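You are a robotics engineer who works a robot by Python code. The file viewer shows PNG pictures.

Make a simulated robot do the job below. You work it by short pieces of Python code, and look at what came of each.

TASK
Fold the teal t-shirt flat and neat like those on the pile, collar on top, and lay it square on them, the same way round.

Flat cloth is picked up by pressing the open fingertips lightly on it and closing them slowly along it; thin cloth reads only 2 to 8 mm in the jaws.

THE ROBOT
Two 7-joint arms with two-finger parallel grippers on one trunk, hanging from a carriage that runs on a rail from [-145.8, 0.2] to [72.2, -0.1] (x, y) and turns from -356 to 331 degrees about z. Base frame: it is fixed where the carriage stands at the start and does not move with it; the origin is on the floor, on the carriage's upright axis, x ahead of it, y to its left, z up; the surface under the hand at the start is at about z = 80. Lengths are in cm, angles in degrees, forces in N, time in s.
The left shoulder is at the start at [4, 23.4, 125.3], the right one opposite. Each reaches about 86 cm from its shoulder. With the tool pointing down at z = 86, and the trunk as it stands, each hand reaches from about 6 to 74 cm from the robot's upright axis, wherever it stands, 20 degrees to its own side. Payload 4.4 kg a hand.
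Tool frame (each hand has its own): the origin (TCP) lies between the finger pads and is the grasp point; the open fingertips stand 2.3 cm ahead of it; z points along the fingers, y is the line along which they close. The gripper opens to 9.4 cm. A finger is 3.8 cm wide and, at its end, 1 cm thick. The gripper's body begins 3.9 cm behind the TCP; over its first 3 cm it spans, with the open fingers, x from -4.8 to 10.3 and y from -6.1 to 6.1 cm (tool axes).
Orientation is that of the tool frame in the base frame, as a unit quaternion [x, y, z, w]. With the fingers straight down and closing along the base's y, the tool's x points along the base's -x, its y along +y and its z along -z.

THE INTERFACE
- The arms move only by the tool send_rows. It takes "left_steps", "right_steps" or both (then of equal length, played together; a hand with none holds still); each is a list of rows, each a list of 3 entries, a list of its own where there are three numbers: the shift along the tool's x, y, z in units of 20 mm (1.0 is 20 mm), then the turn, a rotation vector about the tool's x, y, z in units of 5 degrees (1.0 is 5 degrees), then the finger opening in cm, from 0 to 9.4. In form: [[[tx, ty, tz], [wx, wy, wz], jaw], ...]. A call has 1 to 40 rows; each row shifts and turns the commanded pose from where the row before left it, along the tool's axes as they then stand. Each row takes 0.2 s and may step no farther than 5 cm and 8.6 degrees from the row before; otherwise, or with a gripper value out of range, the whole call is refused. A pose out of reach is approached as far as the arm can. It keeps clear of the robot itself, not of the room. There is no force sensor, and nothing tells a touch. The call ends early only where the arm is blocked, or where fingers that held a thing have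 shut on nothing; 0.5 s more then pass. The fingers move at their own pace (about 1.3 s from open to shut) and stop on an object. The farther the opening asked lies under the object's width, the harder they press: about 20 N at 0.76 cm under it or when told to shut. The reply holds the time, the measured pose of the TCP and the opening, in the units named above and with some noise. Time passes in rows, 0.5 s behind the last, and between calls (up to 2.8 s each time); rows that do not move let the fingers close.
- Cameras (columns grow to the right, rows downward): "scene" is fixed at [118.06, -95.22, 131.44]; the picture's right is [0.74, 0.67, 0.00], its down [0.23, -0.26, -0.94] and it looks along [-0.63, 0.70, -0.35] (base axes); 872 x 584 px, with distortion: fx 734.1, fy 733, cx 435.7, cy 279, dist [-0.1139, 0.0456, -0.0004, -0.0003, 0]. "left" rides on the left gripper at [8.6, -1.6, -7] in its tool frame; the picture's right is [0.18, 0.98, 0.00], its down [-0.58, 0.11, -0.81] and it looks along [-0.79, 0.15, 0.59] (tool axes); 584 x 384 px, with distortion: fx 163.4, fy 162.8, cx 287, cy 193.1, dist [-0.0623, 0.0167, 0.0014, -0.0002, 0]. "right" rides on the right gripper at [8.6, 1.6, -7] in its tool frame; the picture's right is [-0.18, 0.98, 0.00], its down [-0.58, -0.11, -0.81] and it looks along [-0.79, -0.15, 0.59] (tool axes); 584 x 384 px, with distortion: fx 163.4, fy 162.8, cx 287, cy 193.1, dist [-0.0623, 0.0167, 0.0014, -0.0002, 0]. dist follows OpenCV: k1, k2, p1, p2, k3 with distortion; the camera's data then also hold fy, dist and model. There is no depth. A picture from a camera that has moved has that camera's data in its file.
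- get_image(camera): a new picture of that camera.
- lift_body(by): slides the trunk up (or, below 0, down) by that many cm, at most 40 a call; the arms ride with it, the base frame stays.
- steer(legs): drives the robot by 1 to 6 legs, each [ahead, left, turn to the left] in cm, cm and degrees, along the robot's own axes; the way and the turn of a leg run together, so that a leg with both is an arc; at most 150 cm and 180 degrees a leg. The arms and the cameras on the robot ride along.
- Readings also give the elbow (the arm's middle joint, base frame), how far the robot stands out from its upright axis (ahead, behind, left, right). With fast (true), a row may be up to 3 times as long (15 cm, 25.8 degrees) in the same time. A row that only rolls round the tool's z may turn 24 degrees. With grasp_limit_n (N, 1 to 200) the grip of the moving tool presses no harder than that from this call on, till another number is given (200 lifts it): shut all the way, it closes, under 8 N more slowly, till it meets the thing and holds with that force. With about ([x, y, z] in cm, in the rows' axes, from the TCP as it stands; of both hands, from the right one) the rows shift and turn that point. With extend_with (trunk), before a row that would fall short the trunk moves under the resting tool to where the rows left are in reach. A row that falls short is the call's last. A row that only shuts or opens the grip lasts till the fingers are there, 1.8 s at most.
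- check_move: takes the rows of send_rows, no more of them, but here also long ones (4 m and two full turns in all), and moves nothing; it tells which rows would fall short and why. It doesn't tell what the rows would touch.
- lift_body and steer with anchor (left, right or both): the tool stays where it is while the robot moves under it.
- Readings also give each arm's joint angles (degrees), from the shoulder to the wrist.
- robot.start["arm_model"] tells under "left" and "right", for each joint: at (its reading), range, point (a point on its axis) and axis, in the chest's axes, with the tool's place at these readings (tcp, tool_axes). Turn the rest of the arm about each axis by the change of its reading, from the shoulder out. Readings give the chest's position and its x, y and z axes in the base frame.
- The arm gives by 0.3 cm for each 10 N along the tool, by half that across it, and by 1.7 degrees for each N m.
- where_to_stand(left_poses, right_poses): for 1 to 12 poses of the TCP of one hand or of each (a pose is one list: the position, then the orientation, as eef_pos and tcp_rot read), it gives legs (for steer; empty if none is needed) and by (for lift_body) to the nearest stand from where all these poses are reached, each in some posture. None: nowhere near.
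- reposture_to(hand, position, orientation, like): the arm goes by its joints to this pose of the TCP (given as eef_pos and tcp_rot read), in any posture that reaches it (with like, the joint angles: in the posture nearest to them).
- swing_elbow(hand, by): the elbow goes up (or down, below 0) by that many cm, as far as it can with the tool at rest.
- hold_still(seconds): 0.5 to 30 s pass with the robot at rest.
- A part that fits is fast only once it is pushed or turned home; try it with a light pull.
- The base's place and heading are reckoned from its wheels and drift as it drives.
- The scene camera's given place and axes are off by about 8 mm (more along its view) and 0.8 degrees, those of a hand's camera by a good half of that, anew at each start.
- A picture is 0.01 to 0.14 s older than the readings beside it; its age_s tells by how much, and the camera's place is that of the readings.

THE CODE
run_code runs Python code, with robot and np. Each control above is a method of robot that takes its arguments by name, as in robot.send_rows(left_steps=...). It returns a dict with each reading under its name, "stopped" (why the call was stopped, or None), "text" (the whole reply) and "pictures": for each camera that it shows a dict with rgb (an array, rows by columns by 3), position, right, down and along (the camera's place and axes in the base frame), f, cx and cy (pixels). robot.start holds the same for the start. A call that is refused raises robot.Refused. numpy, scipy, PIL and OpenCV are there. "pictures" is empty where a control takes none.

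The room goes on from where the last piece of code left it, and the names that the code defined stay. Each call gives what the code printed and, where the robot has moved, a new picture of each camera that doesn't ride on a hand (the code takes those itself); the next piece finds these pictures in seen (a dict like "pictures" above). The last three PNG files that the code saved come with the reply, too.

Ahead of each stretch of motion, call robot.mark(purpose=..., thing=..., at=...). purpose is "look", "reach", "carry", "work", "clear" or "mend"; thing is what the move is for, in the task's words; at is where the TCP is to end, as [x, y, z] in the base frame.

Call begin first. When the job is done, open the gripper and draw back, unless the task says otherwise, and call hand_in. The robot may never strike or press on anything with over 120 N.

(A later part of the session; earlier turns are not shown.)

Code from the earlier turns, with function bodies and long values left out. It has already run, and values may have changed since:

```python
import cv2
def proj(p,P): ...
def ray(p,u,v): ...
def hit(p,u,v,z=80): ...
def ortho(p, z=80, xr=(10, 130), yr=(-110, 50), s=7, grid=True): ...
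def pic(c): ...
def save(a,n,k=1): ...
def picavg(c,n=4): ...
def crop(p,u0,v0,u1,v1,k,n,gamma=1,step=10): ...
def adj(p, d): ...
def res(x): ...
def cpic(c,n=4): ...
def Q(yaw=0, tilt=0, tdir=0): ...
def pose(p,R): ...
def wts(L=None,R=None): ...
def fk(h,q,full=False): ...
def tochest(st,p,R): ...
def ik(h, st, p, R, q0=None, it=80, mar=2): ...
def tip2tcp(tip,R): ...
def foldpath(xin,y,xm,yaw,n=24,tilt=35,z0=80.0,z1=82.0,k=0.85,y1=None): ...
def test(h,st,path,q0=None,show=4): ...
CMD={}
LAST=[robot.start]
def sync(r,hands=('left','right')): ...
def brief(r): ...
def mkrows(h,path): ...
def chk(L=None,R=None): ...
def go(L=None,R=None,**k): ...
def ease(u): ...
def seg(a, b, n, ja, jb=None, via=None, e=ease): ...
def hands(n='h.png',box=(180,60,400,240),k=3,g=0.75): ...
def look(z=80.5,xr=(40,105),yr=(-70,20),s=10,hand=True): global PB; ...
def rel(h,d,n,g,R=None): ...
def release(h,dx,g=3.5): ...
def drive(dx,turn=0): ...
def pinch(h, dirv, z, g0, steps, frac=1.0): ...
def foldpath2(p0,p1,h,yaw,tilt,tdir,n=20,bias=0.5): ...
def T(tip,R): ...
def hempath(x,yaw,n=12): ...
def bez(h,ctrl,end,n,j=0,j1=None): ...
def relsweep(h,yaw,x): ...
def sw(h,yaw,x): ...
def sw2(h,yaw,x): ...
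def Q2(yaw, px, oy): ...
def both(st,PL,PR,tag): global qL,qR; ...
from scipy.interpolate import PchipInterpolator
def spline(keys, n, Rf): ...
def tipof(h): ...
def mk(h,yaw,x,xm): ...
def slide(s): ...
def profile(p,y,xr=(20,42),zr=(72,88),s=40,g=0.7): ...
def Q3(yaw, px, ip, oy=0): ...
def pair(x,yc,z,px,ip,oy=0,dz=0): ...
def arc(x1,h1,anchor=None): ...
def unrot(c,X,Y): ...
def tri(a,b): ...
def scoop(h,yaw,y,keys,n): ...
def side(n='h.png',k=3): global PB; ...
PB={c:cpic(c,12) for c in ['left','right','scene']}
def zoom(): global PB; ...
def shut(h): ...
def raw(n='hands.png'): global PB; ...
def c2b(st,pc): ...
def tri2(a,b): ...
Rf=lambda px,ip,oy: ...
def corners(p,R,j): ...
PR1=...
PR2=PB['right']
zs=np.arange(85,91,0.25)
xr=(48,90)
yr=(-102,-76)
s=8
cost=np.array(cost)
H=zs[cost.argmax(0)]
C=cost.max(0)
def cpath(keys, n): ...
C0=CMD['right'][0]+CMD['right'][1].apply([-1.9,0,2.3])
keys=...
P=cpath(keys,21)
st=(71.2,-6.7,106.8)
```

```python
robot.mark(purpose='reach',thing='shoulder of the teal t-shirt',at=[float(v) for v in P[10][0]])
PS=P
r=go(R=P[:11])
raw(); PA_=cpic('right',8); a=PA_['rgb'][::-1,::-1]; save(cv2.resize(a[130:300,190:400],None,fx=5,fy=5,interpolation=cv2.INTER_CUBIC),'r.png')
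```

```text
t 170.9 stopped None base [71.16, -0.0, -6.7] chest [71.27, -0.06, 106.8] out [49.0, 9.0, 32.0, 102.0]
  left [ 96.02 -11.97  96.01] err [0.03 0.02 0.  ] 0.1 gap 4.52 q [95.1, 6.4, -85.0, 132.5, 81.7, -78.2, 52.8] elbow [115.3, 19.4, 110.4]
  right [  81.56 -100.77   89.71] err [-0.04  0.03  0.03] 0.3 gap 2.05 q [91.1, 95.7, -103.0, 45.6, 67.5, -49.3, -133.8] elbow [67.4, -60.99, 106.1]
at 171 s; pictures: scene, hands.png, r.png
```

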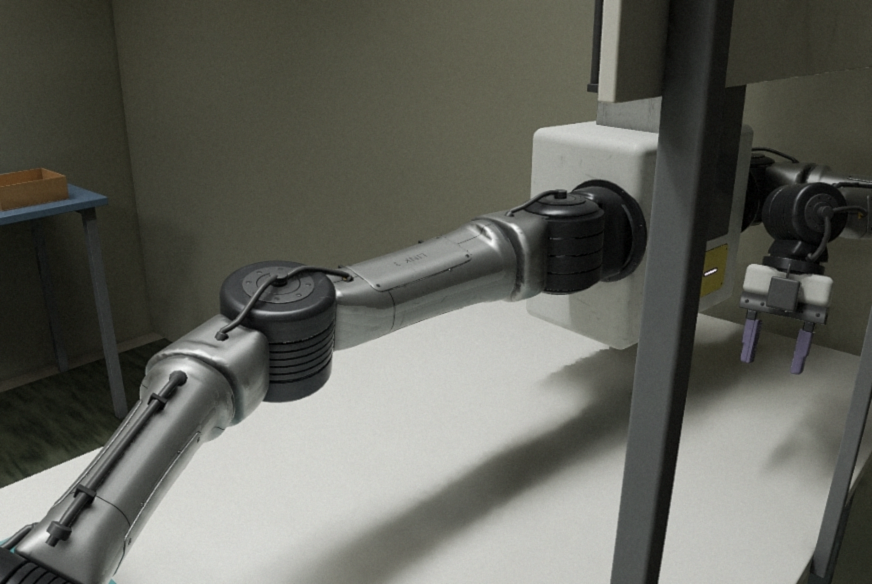

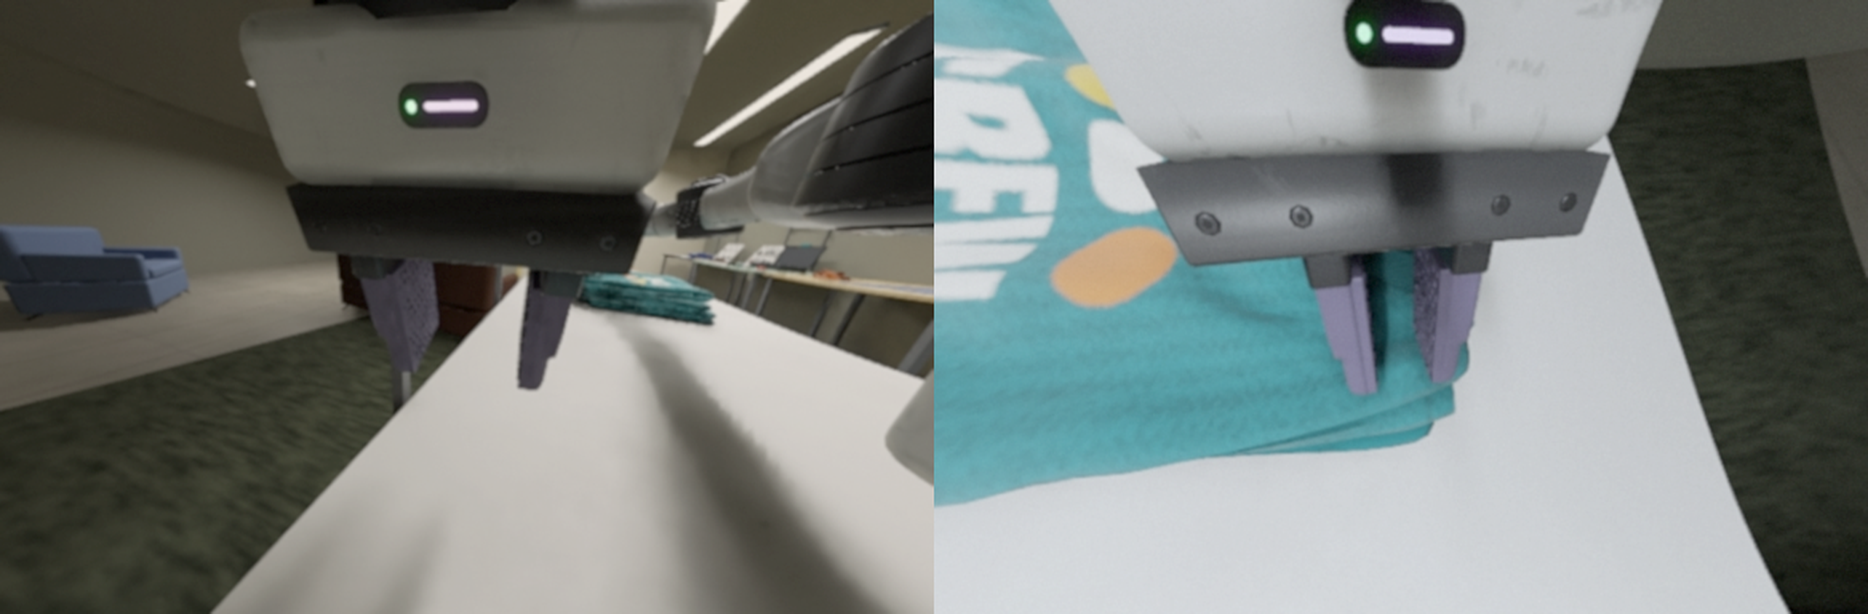

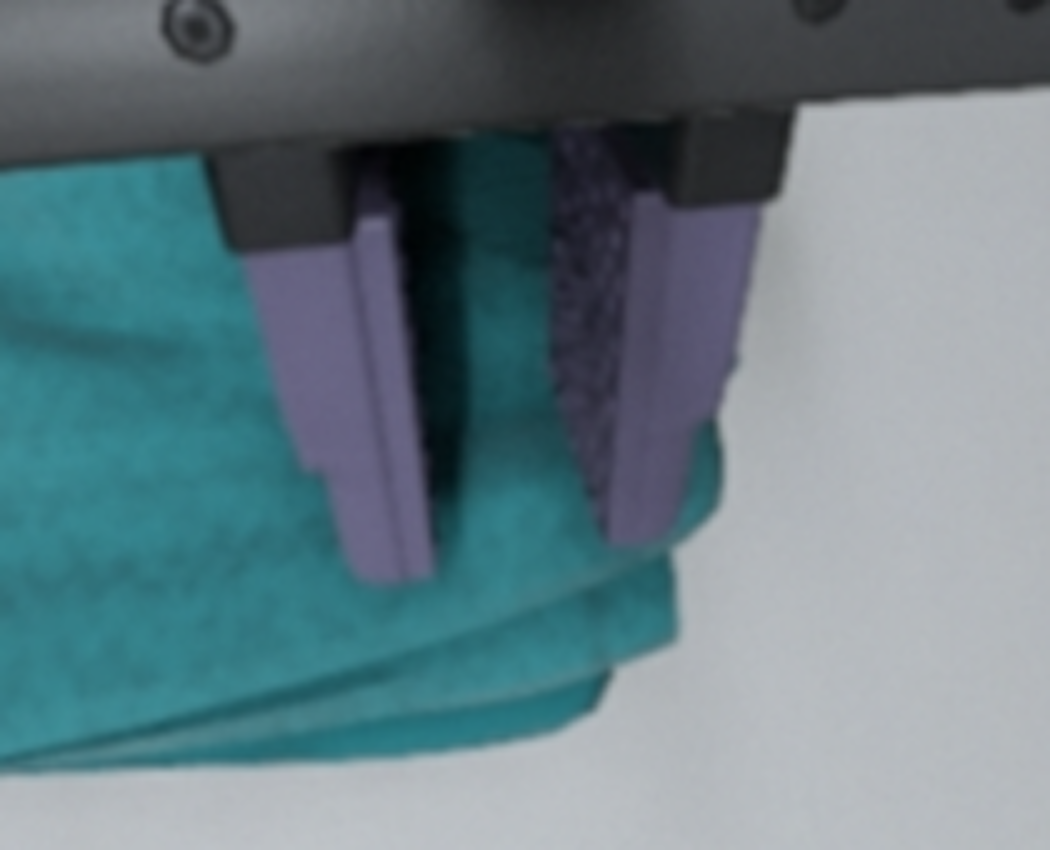

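```python
robot.mark(purpose='work',thing='shoulder of the teal t-shirt',at=[float(v) for v in PS[15][0]])
r=go(R=PS[11:16])
PB_=cpic('right',8); a=PB_['rgb'][::-1,::-1]; save(cv2.resize(a[130:300,190:400],None,fx=5,fy=5,interpolation=cv2.INTER_CUBIC),'r.png')
save(np.hstack([ortho(p,z=86.8,xr=(55,92),yr=(-112,-88),s=22) for p in (PA_,PB_)]),'o.png')
```

```text
t 172.2 stopped None base [71.16, -0.0, -6.7] chest [71.27, -0.05, 106.8] out [49.0, 9.0, 32.0, 104.0]
  left [ 96.02 -11.96  96.01] err [0.03 0.03 0.  ] 0.1 gap 4.52 q [95.1, 6.4, -84.9, 132.5, 81.7, -78.2, 52.8] elbow [115.3, 19.4, 110.4]
  right [  81.59 -102.8    89.62] err [-0.01  0.04  0.05] 0.4 gap 2.05 q [89.2, 91.0, -106.0, 35.8, 73.7, -43.7, -138.1] elbow [70.3, -61.3, 105.9]
at 172 s; pictures: scene, r.png, o.png
```

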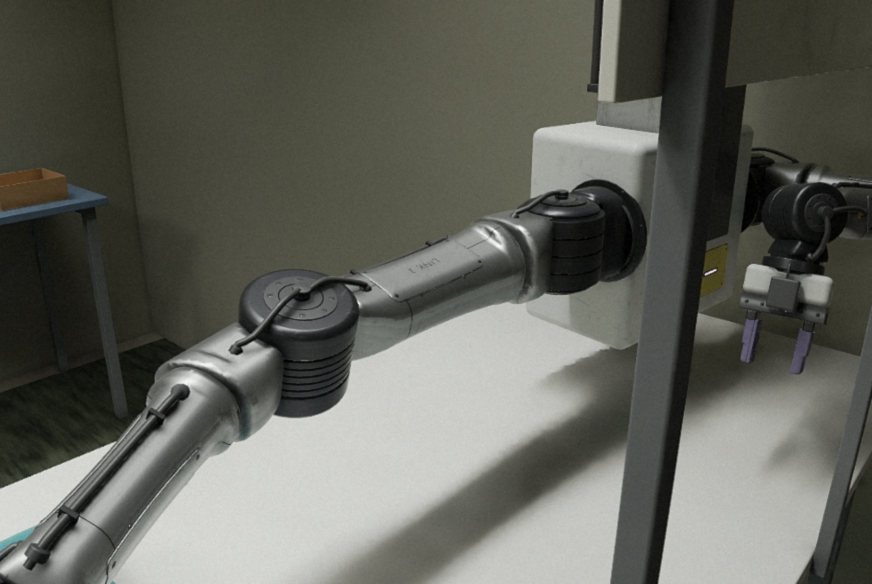

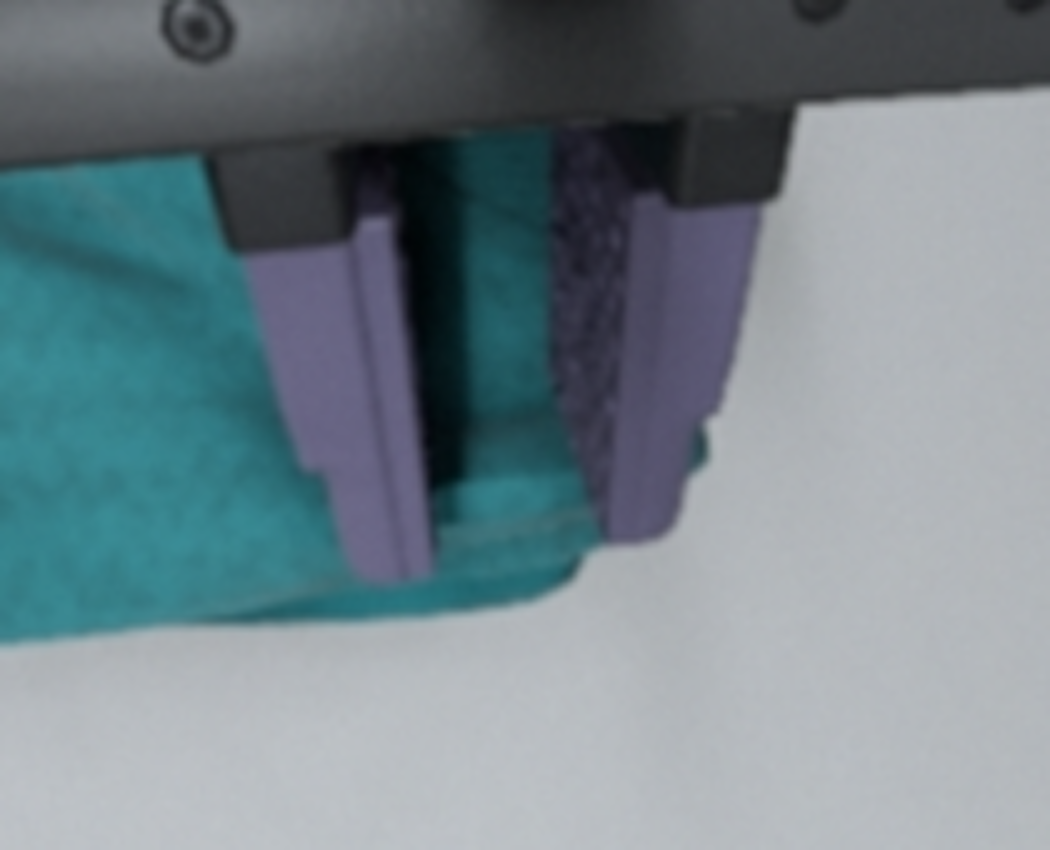

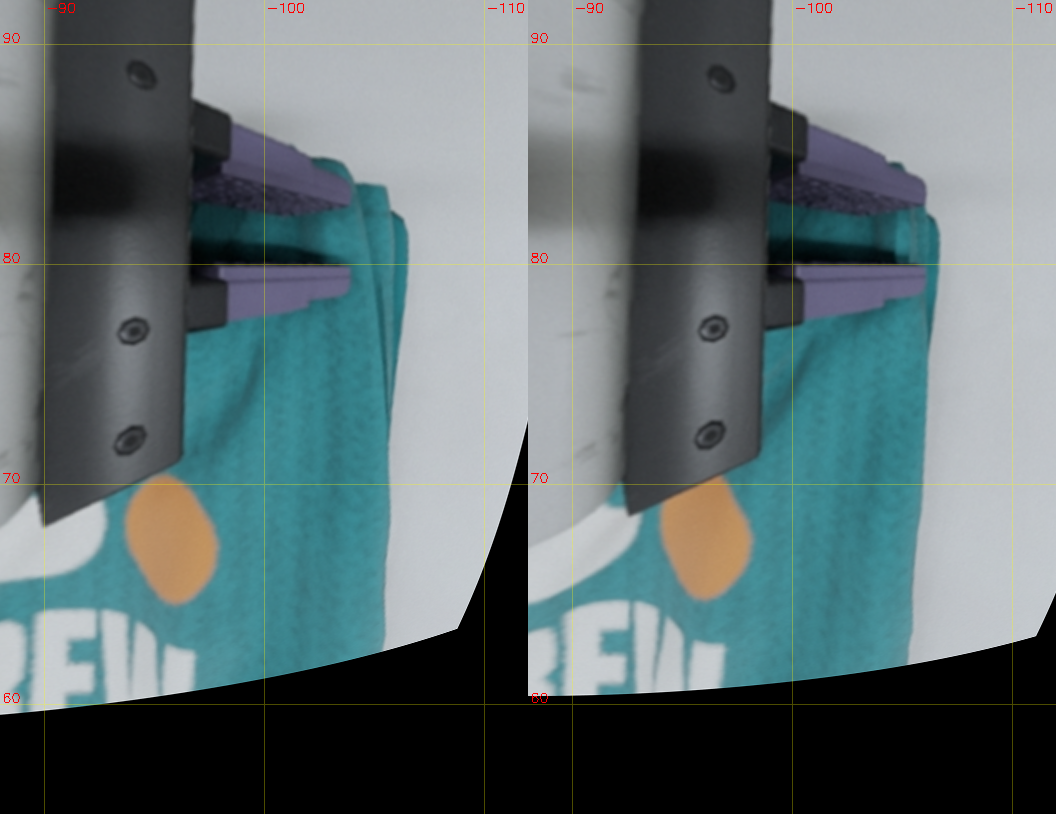

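```python
C0=CMD['right'][0]+CMD['right'][1].apply([-1.9,0,2.3]); print(C0)
keys=[[0,*C0,2,-2,45],[0.1,81.5,-103.4,87.1,2,-2,45],[0.3,81.4,-103.4,90.2,2,-2,46],[0.6,79.5,-98,95.5,2,-3,48],[0.9,76.5,-89.8,98.7,2,-4,51],[1,76,-88.6,99,2,-4,52]]
P=cpath(keys,13)
P=[(p,R,2.0 if i<4 else min(6.0,2.0+0.6*(i-3))) for i,(p,R,j) in enumerate(P)]
c=chk(R=P)
if 'every row is in reach' in c['text']:
    robot.mark(purpose='clear',thing='teal t-shirt',at=[float(v) for v in P[-1][0]])
    r=go(R=P)
    raw(); PR3=cpic('right',10); save(ortho(PR3,z=87.5,xr=(40,95),yr=(-115,-68),s=18),'o_r.png')
    a=PR3['rgb'][::-1,::-1]; save(cv2.resize(a[140:384,100:420],None,fx=4,fy=4,interpolation=cv2.INTER_CUBIC),'r.png')
```

```text
[  81.5        -103.10991716   86.60037144]
every row is in reach
t 175.3 stopped None base [71.16, -0.0, -6.7] chest [71.25, -0.03, 106.83] out [49.0, 20.0, 32.0, 90.0]
  left [ 95.99 -11.94  96.  ] err [ 0.    0.05 -0.01] 0.0 gap 4.52 q [95.1, 6.4, -85.0, 132.6, 81.7, -78.2, 52.8] elbow [115.3, 19.4, 110.4]
  right [ 76.13 -87.9  101.87] err [-0.07  0.06 -0.04] 0.3 gap 5.97 q [99.2, 120.9, -85.0, 95.6, 40.7, -77.0, -122.8] elbow [52.2, -55.3, 104.5]
at 175 s; pictures: scene, hands.png, o_r.png, r.png
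```

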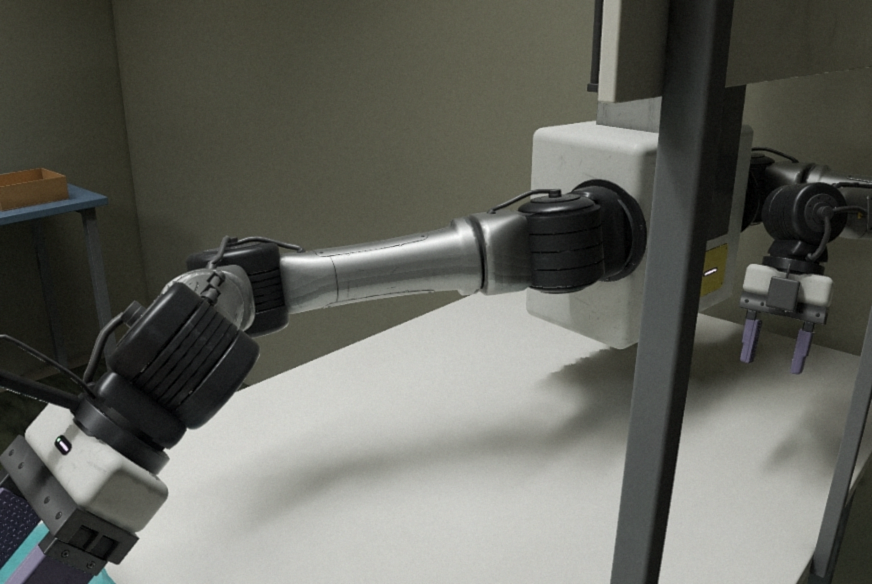

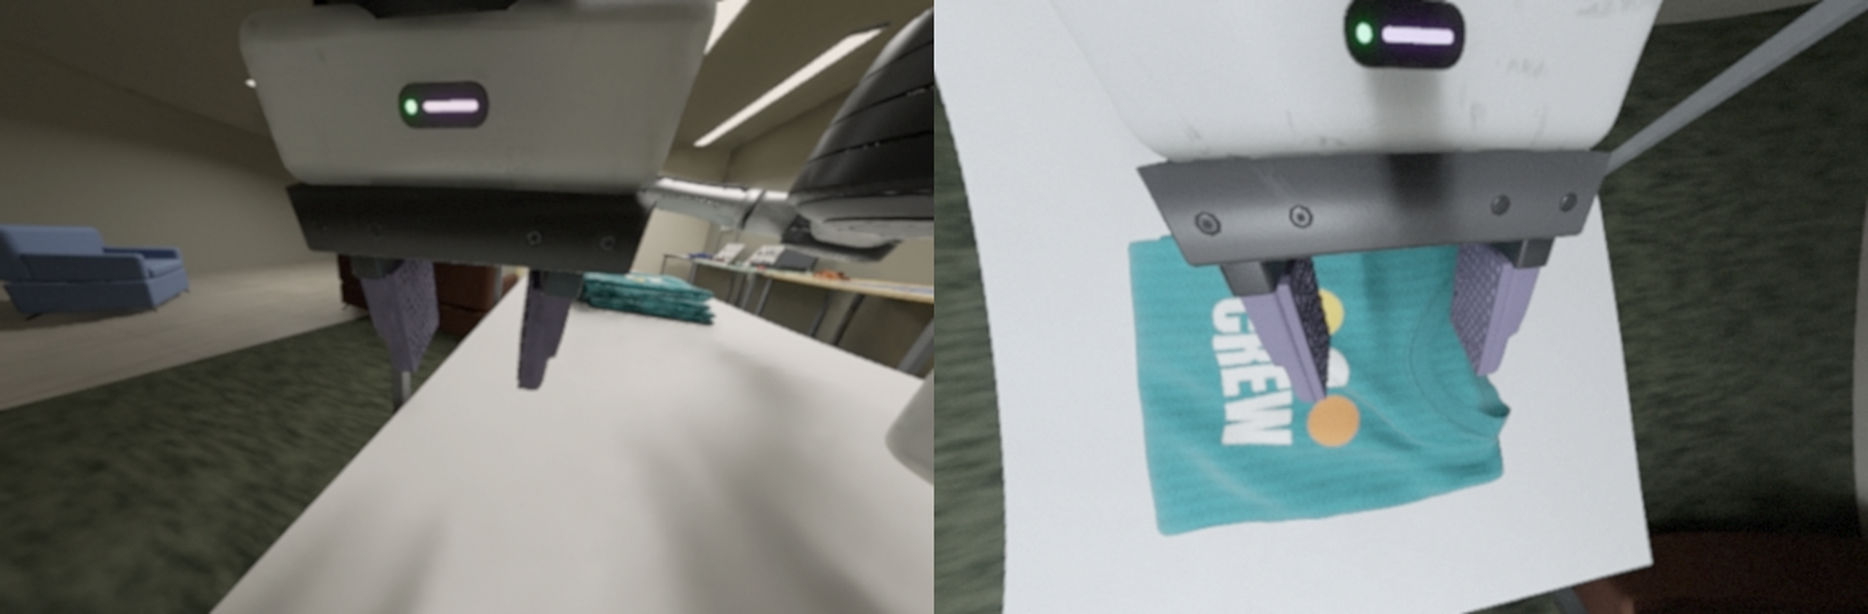

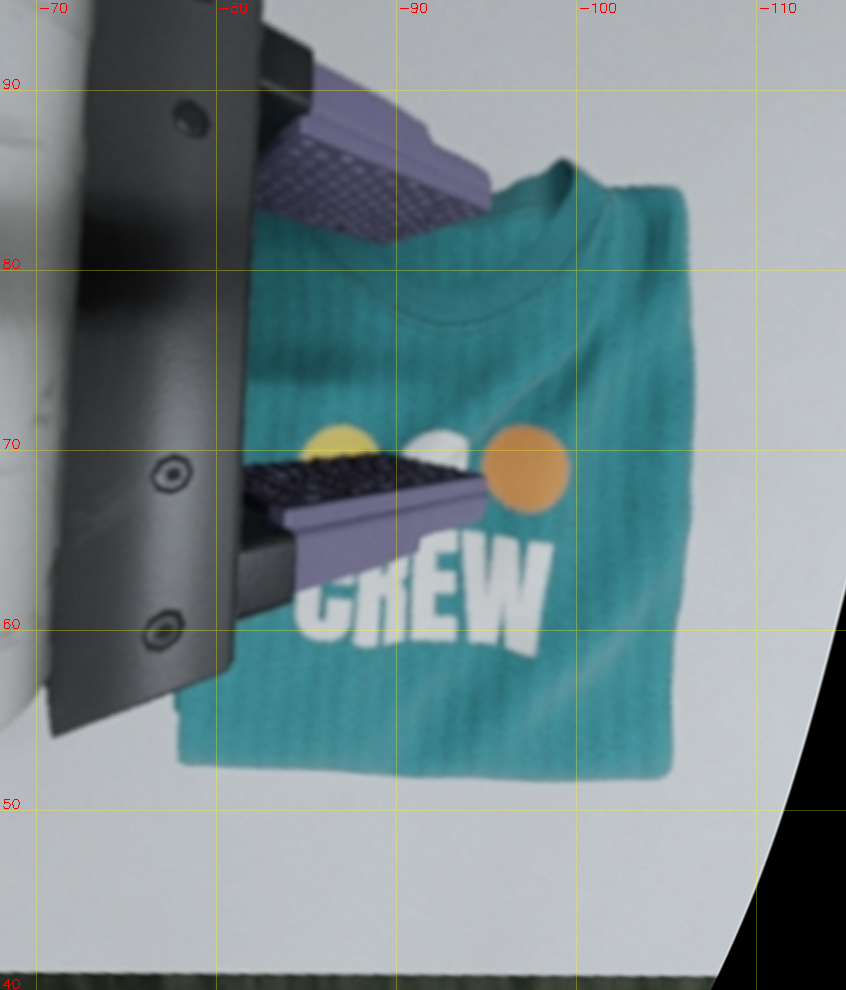

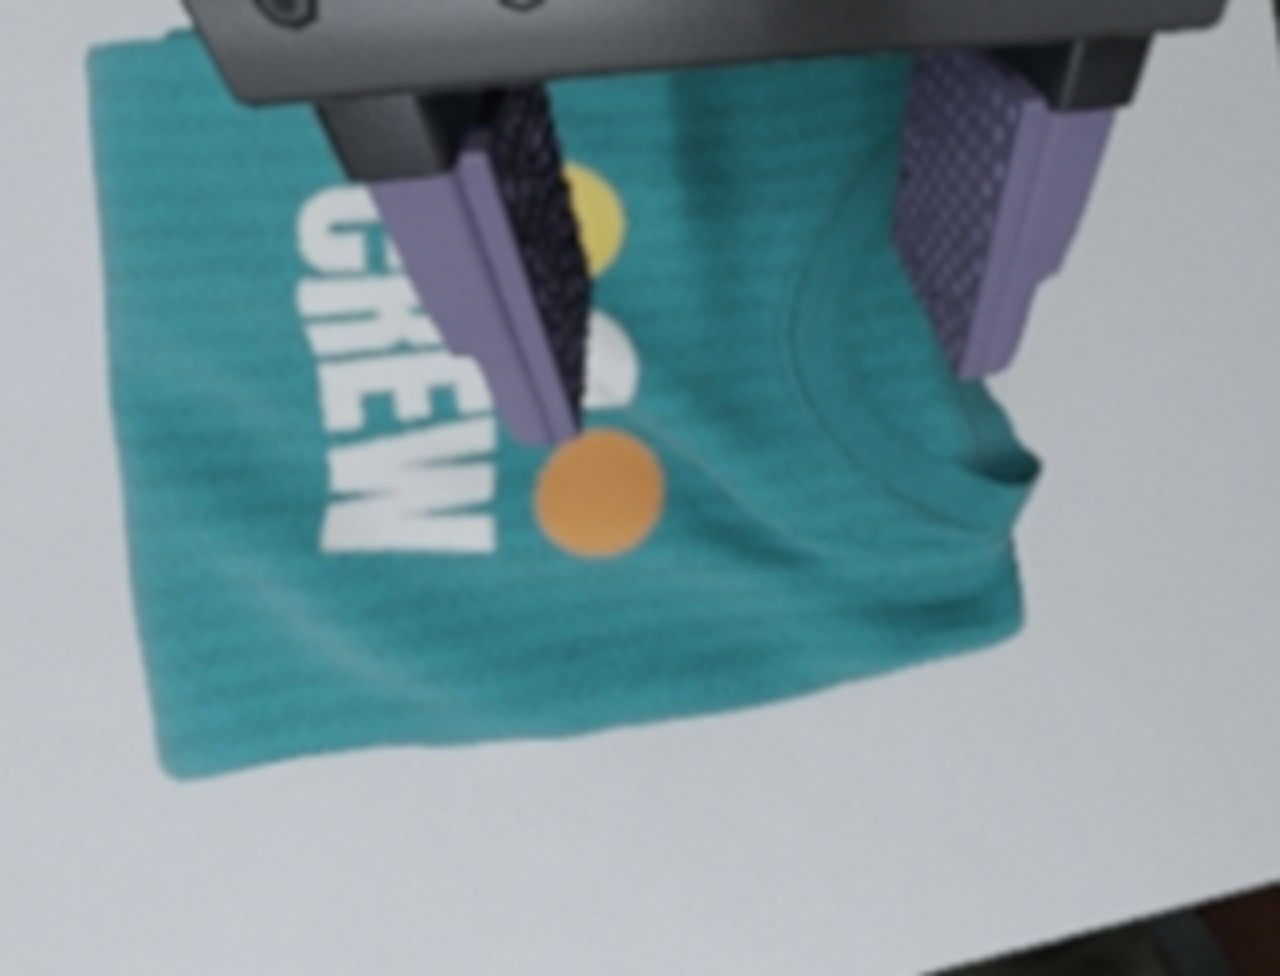

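```python
st=(71.2,-6.7,106.8)
for tcp,R in [((72,-66,102),Q3(90,0,25,37)),((70,-65,101),Q3(90,0,25,37)),((76,-65,101),Q3(90,0,25,37)),((72,-64,102),Q3(90,0,25,35))]:
    P=seg(CMD['right'],(np.array(tcp,float),R),10,6.0)
    q=np.array(LAST[0]['right_joint angles'])
    for p,Rr,j in P: q,e,el=ik('right',st,p,Rr,q)
    print(tcp,q.round(0),round(e,2),el.round(0)); chk(R=P)
```

```text
(72, -66, 102) [  99.  145.  -84.  142.   35.  -88. -106.] 0.88 [ 41. -44. 103.]
every row is in reach
(70, -65, 101) [ 156.  145.  -89.  142.   19. -113. -155.] 1.92 [ 58. -46.  80.]
right hand would fall short: row 9, 10 (row 9: joint 2 at its end (1 is at the shoulder); short by 1.5 cm and 1.0 degrees; the last pose is in reach with the trunk moved by -10.0 cm; with extend_with the robot looks for a place from which the rows are in reach)
(76, -65, 101) [ 96. 137. -86. 142.  33. -93. -98.] 1.66 [ 44. -48. 104.]
right hand would fall short: row 10 (row 10: joint 4 at its end (1 is at the shoulder); short by 0.9 cm and 0.0 degrees; the last pose is in reach with the trunk moved by -10.0 cm; with extend_with the robot looks for a place from which the rows are in reach)
(72, -64, 102) [  96.  145.  -81.  142.   41.  -89. -105.] 2.34 [ 41. -44. 104.]
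right hand would fall short: row 9, 10 (row 9: joint 2, 4 at its end (1 is at the shoulder); short by 0.6 cm and 0.0 degrees; the last pose is in reach with the trunk moved by -10.0 cm; with extend_with the robot looks for a place from which the rows are in reach)
at 175 s; pictures: scene
```

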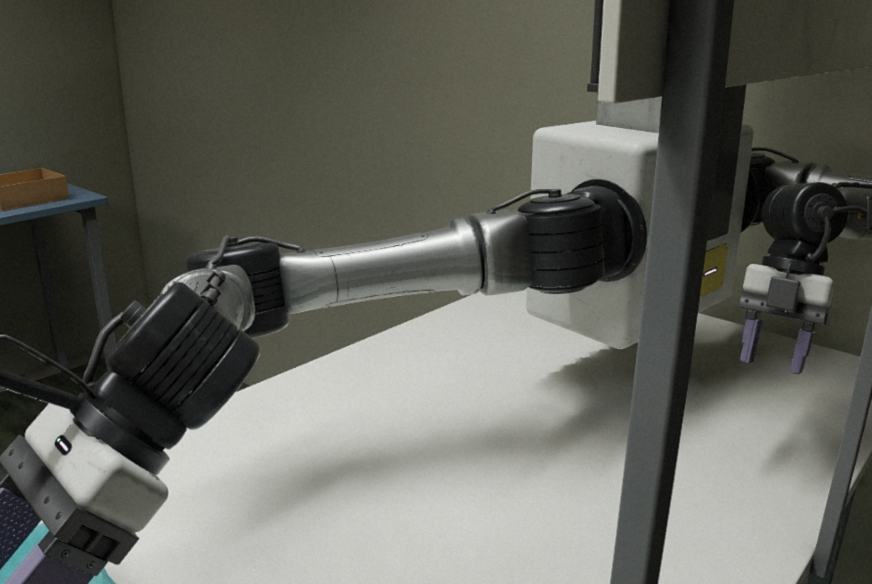

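```python
tcp=np.array((79,-67.5,103.0)); R=Q3(90,-8,25,37)
P=seg(CMD['right'],(tcp,R),10,6.0)
q=np.array(LAST[0]['right_joint angles'])
for p,Rr,j in P: q,e,el=ik('right',st,p,Rr,q)
print(q.round(0),round(e,2),el.round(0)); c=chk(R=P)
if 'every row is in reach' in c['text'] and e<0.1:
    robot.mark(purpose='clear',thing='teal t-shirt',at=[float(v) for v in tcp])
    r=go(R=P)
    raw(); PR4=cpic('right',12); save(ortho(PR4,z=87.5,xr=(40,95),yr=(-115,-68),s=18),'o_r.png')
    a=PR4['rgb'][::-1,::-1]; save((255*(cv2.resize(a[224:384,110:400],None,fx=5,fy=5,interpolation=cv2.INTER_CUBIC)/255.)**0.8).astype(np.uint8),'r.png')
```

```text
[  97.  127.  -85.  139.   31. -106. -100.] 0.02 [ 49. -53. 105.]
every row is in reach
t 177.9 stopped None base [71.16, -0.0, -6.7] chest [71.27, -0.06, 106.84] out [49.0, 23.0, 32.0, 69.0]
  left [ 96.02 -11.97  96.01] err [0.03 0.02 0.  ] 0.1 gap 4.52 q [95.1, 6.4, -85.0, 132.6, 81.6, -78.2, 52.8] elbow [115.3, 19.4, 110.4]
  right [ 78.95 -67.47 102.91] err [-0.05  0.03 -0.09] 0.3 gap 5.97 q [97.2, 127.3, -85.8, 138.8, 30.4, -105.9, -100.2] elbow [48.8, -52.9, 104.6]
at 178 s; pictures: scene, hands.png, o_r.png, r.png
```

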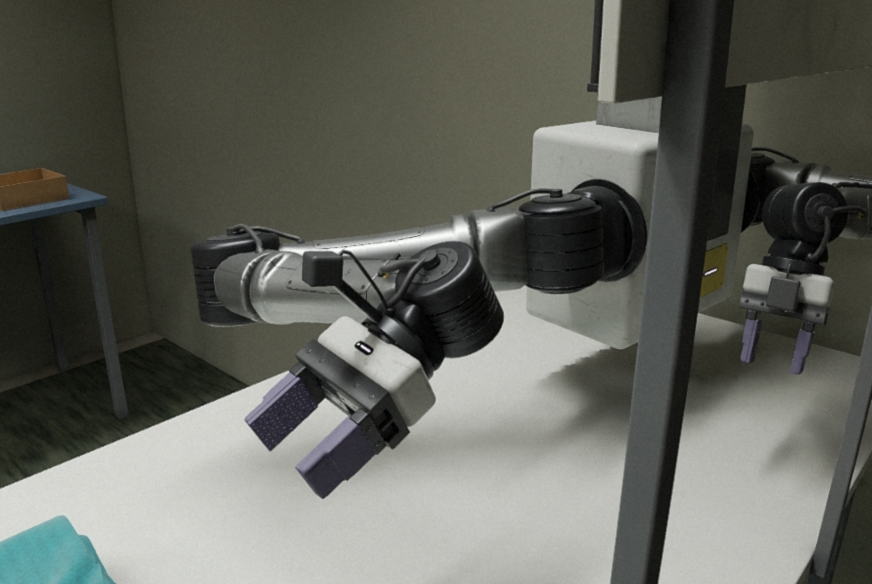

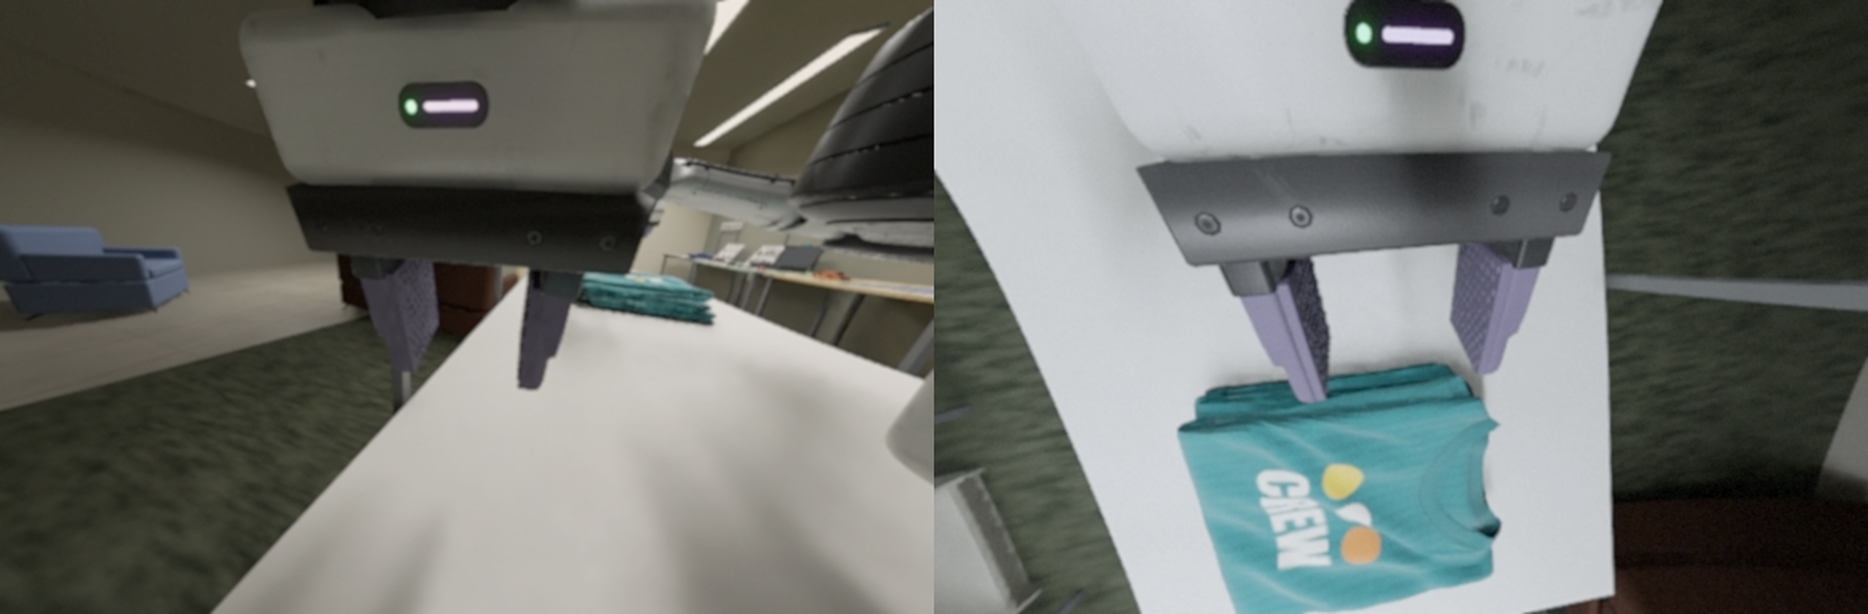

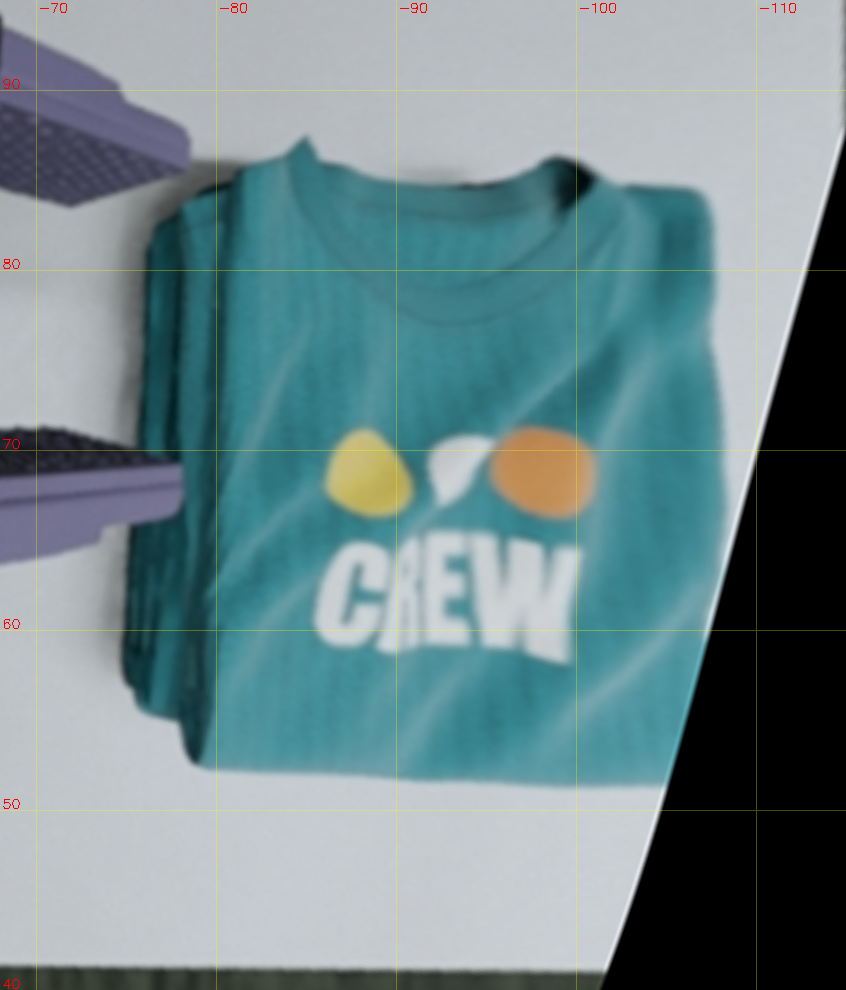

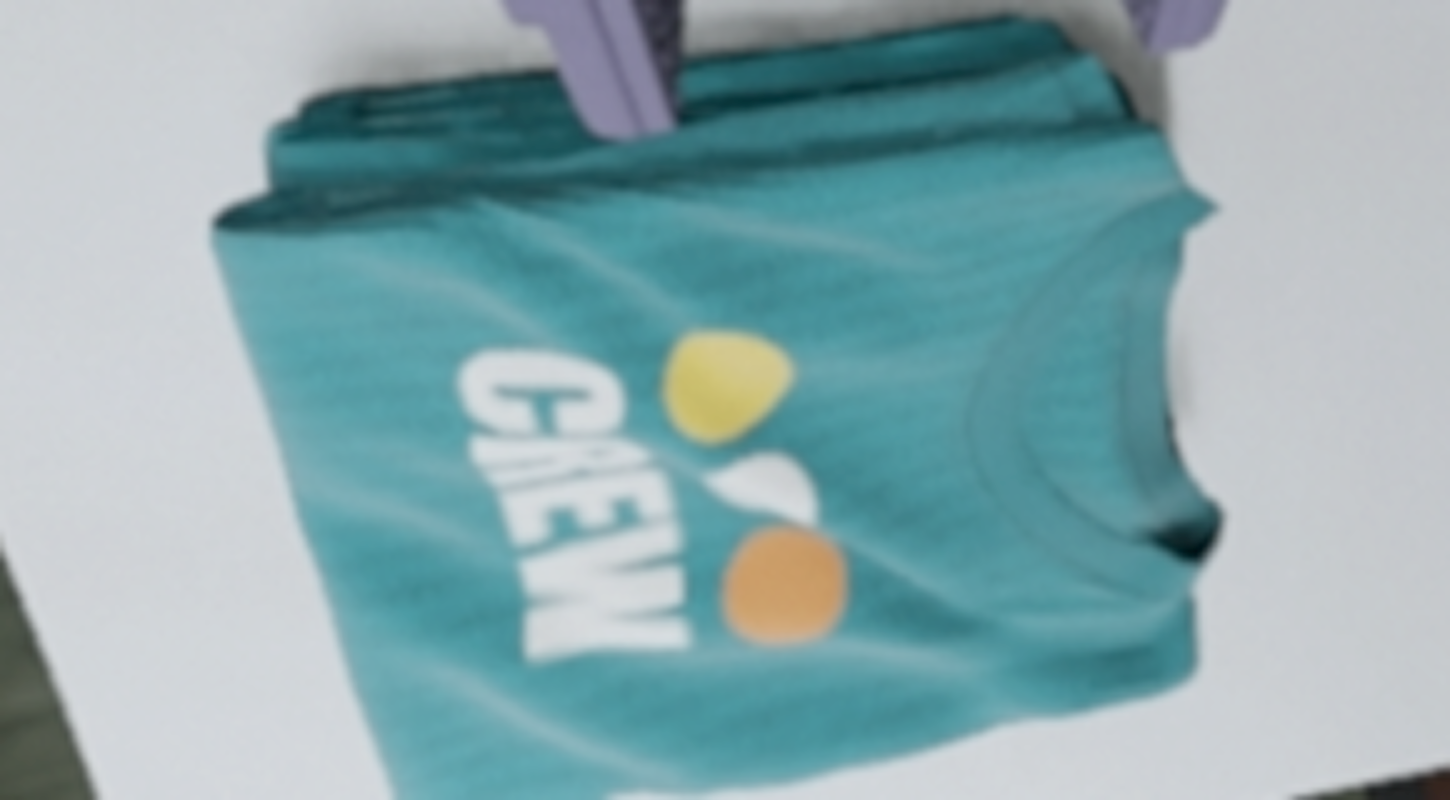

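```python
zs=np.arange(85,91.5,0.2); xr=(48,90); yr=(-108,-76); s=8
cost=[]
for z in zs:
    A=ortho(PR3,z,xr,yr,s,False).astype(np.float32); B=ortho(PR4,z,xr,yr,s,False).astype(np.float32)
    hp=lambda I: cv2.GaussianBlur(I,(0,0),1.5)-cv2.GaussianBlur(I,(0,0),6)
    A=hp(A); B=hp(B); g=lambda I: cv2.GaussianBlur(I.sum(-1),(0,0),8)
    cost.append(g(A*B)/np.sqrt(g(A*A)*g(B*B)+1e-6))
cost=np.array(cost); H=zs[cost.argmax(0)]; C=cost.max(0)
print('  ',' '.join('%5d'%y for y in range(-78,-107,-2)))
for x in range(86,50,-2):
    print(x,' '.join(('%5.1f'%H[int((xr[1]-x)*s),int((yr[1]-y)*s)] if C[int((xr[1]-x)*s),int((yr[1]-y)*s)]>0.7 else '    .') for y in range(-78,-107,-2)))
pl=cpic('left',16); a=pl['rgb'][::-1,::-1]
save((255*(cv2.resize(a[155:215,350:480],None,fx=10,fy=10,interpolation=cv2.INTER_CUBIC)/255.)**0.65).astype(np.uint8),'l.png')
crop(PR4,210,0,330,140,8,'a.png',0.8); crop(PR3,200,60,320,200,8,'b.png',0.8)
```

```text
-78   -80   -82   -84   -86   -88   -90   -92   -94   -96   -98  -100  -102  -104  -106
86     .     .     .     .     .     .     .     .     .     .  86.6  88.4  88.2  87.6  89.0
84     .     .     .     .     .     .     .     .     .     .     .  88.4  88.2  89.0  89.0
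82     .     .     .     .     .     .     .     .     .     .  88.2  88.4  88.4  89.0  89.2
80     .     .  86.0     .     .     .     .     .  87.6  87.8  88.2  88.2  88.4  89.2  89.2
78     .     .  86.0     .     .  88.0  87.8  87.4  87.6  87.8  88.2  88.4  88.4  88.8  89.0
76     .     .     .     .     .     .     .     .     .  88.6  88.6  88.6  88.8  88.8  88.8
74     .     .     .     .     .     .     .  89.2  88.8  88.8  88.6  89.0  89.0  89.0  89.0
72     .     .     .     .  89.2  88.4     .  89.0  88.6  88.6  89.0  89.0  89.0  89.2     .
70     .     .     .     .     .     .     .     .     .  88.4  89.2  89.2  89.2  89.4     .
68     .     .     .     .     .     .     .     .     .  88.2  89.2  89.2  89.2     .     .
66     .     .     .     .     .     .     .     .  88.2  89.0  89.2  89.2     .     .     .
64     .     .     .     .     .     .     .  88.2  88.2  89.2  89.2  89.4     .     .     .
62     .     .     .  88.8  89.0  89.2     .  88.2  88.2  89.0  89.2  89.4     .     .     .
60     .     .     .  88.6  89.0  89.0  88.8  88.2  88.4  88.8  89.4  89.6     .     .     .
58     .     .  91.4  91.4  88.8  89.0  88.8  88.4  88.4  89.0  89.6     .     .     .     .
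56     .  91.2  90.2  90.2  91.4  91.4  90.8  91.4  91.4  90.6  89.6     .     .     .     .
54  88.0  90.6  90.2  90.2  90.4  90.8  89.6  89.0  91.0  90.4  89.6  88.6     .     .     .
52  88.0  89.8  89.8  89.8  90.0  90.2  89.6  89.4  90.6  90.0  89.2  88.4     .     .     .
at 178 s; pictures: l.png, a.png, b.png
```

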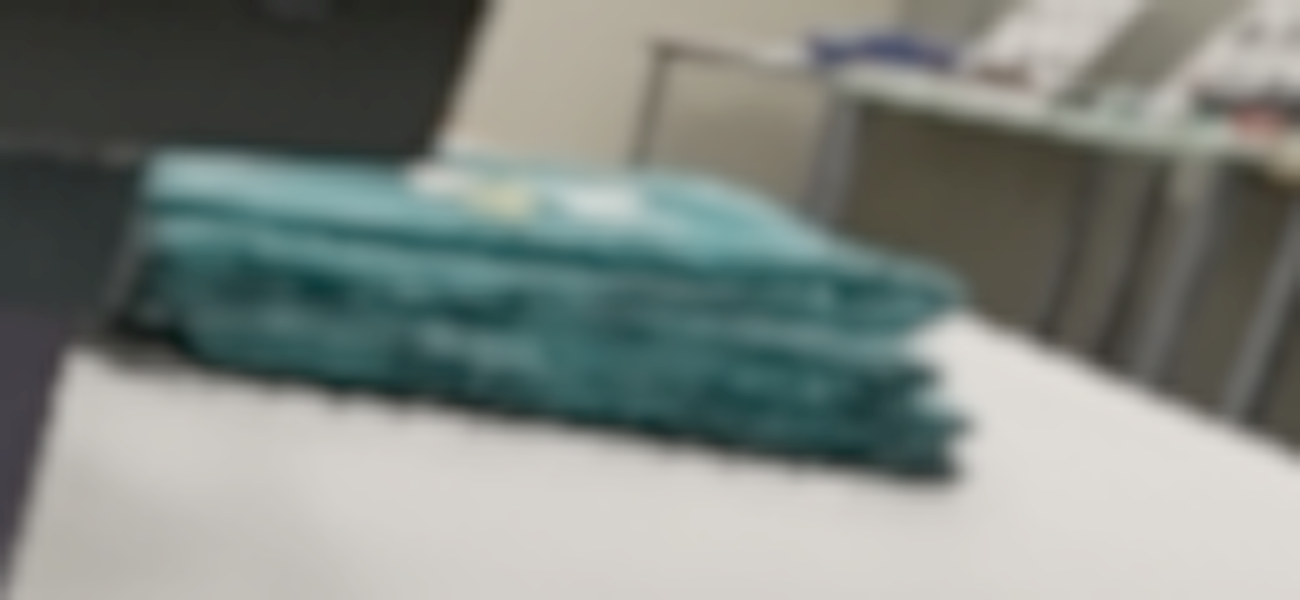

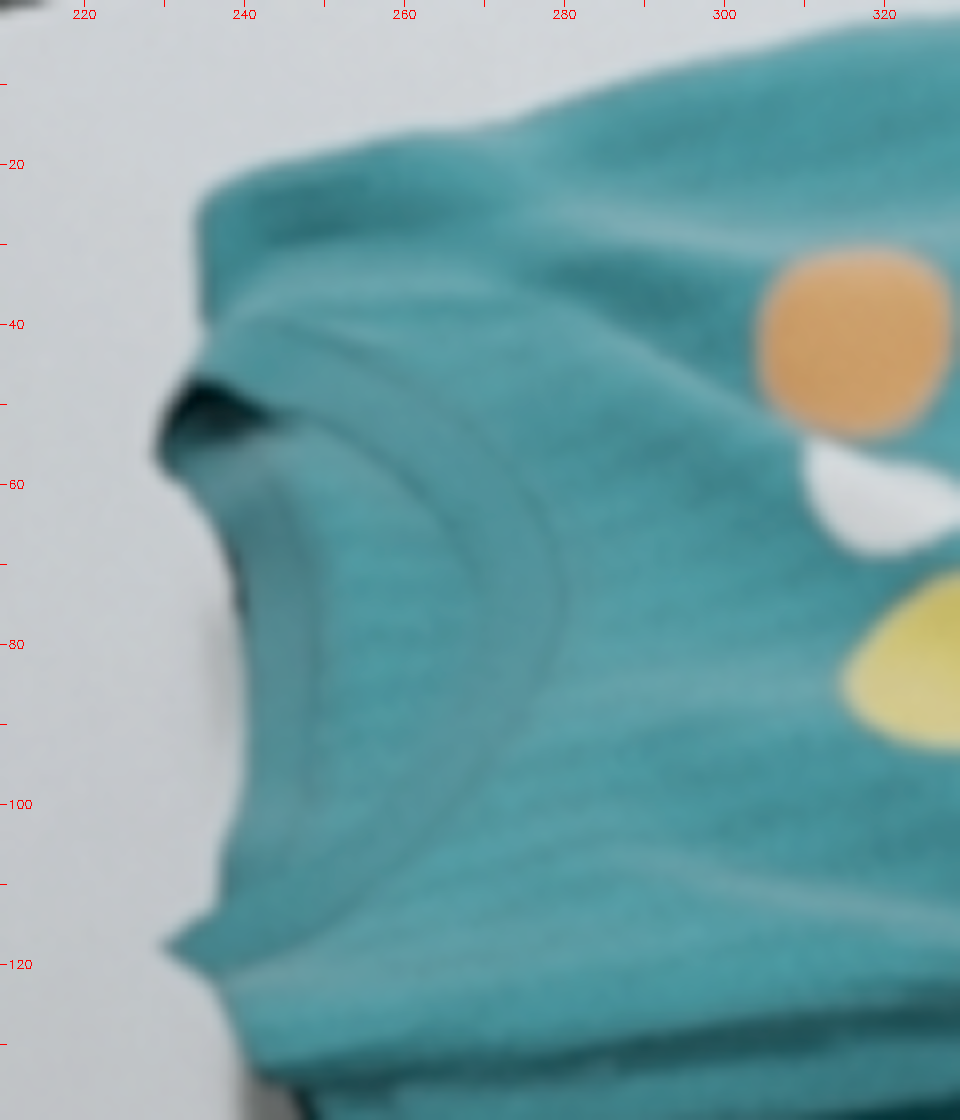

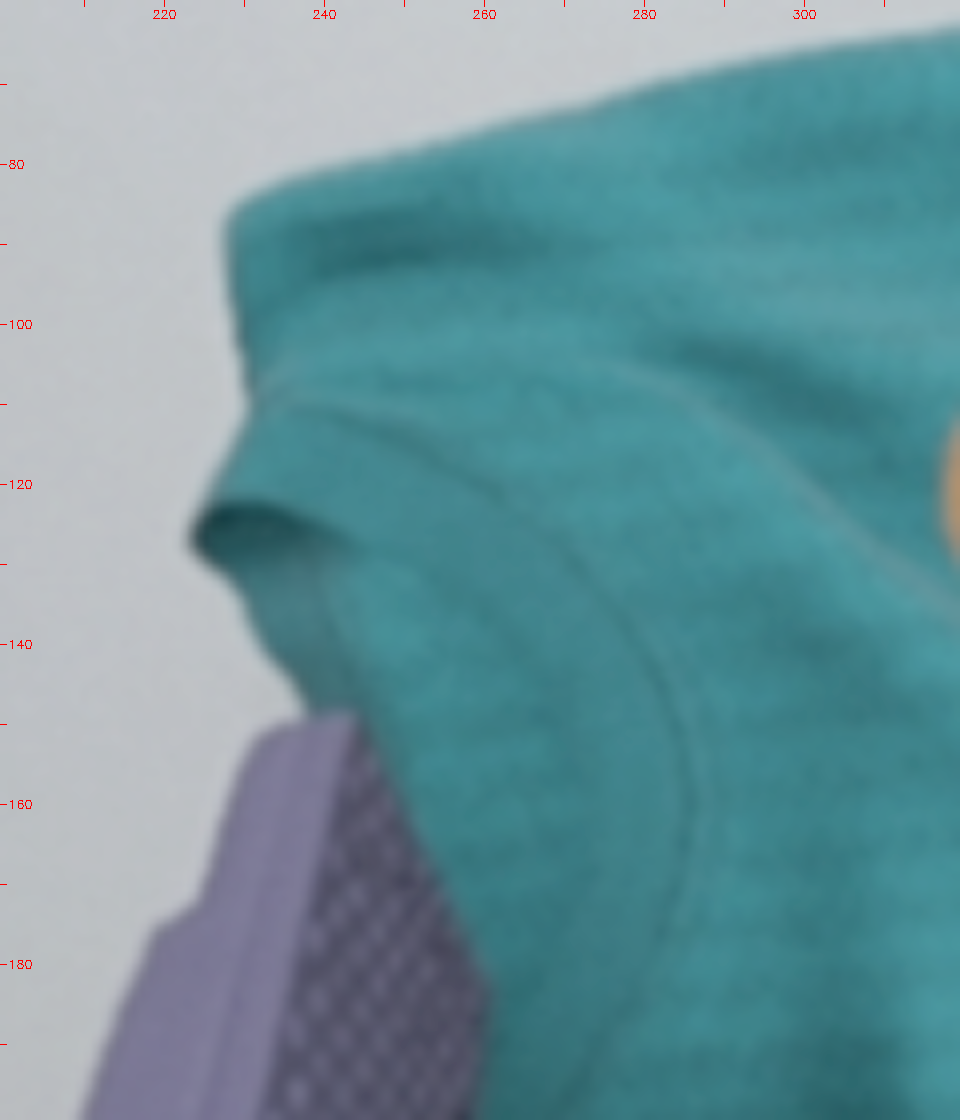

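```python
for p in (PR3,PR4): print(p['position'].round(1),proj(p,np.array([106.7,-118,80.])).round(1))
crop(PR3,115,10,165,55,14,'b.png',1,5); crop(PR4,140,0,190,35,14,'a.png',1,5)
o=ortho(PR4,z=88.4,xr=(42,94),yr=(-114,-70),s=16,grid=False); o3=ortho(PR3,z=88.4,xr=(42,94),yr=(-114,-70),s=16,grid=False)
pile=np.array([(52.0,-77.2),(84.8,-78.8),(86.2,-86),(86.1,-100.9),(82.9,-106.8),(50.6,-103.6)])
pts=np.c_[(-70-pile[:,1])*16,(94-pile[:,0])*16].astype(np.int32)
for im in (o,o3): cv2.polylines(im,[pts],True,(255,0,0),1)
save(np.hstack([o,o3]),'o.png')
```

```text
[ 75.3 -87.6 112.5] [142.6  76.5]
[ 78.8 -65.3 113.4] [161.3  43.4]
at 178 s; pictures: b.png, a.png, o.png
```

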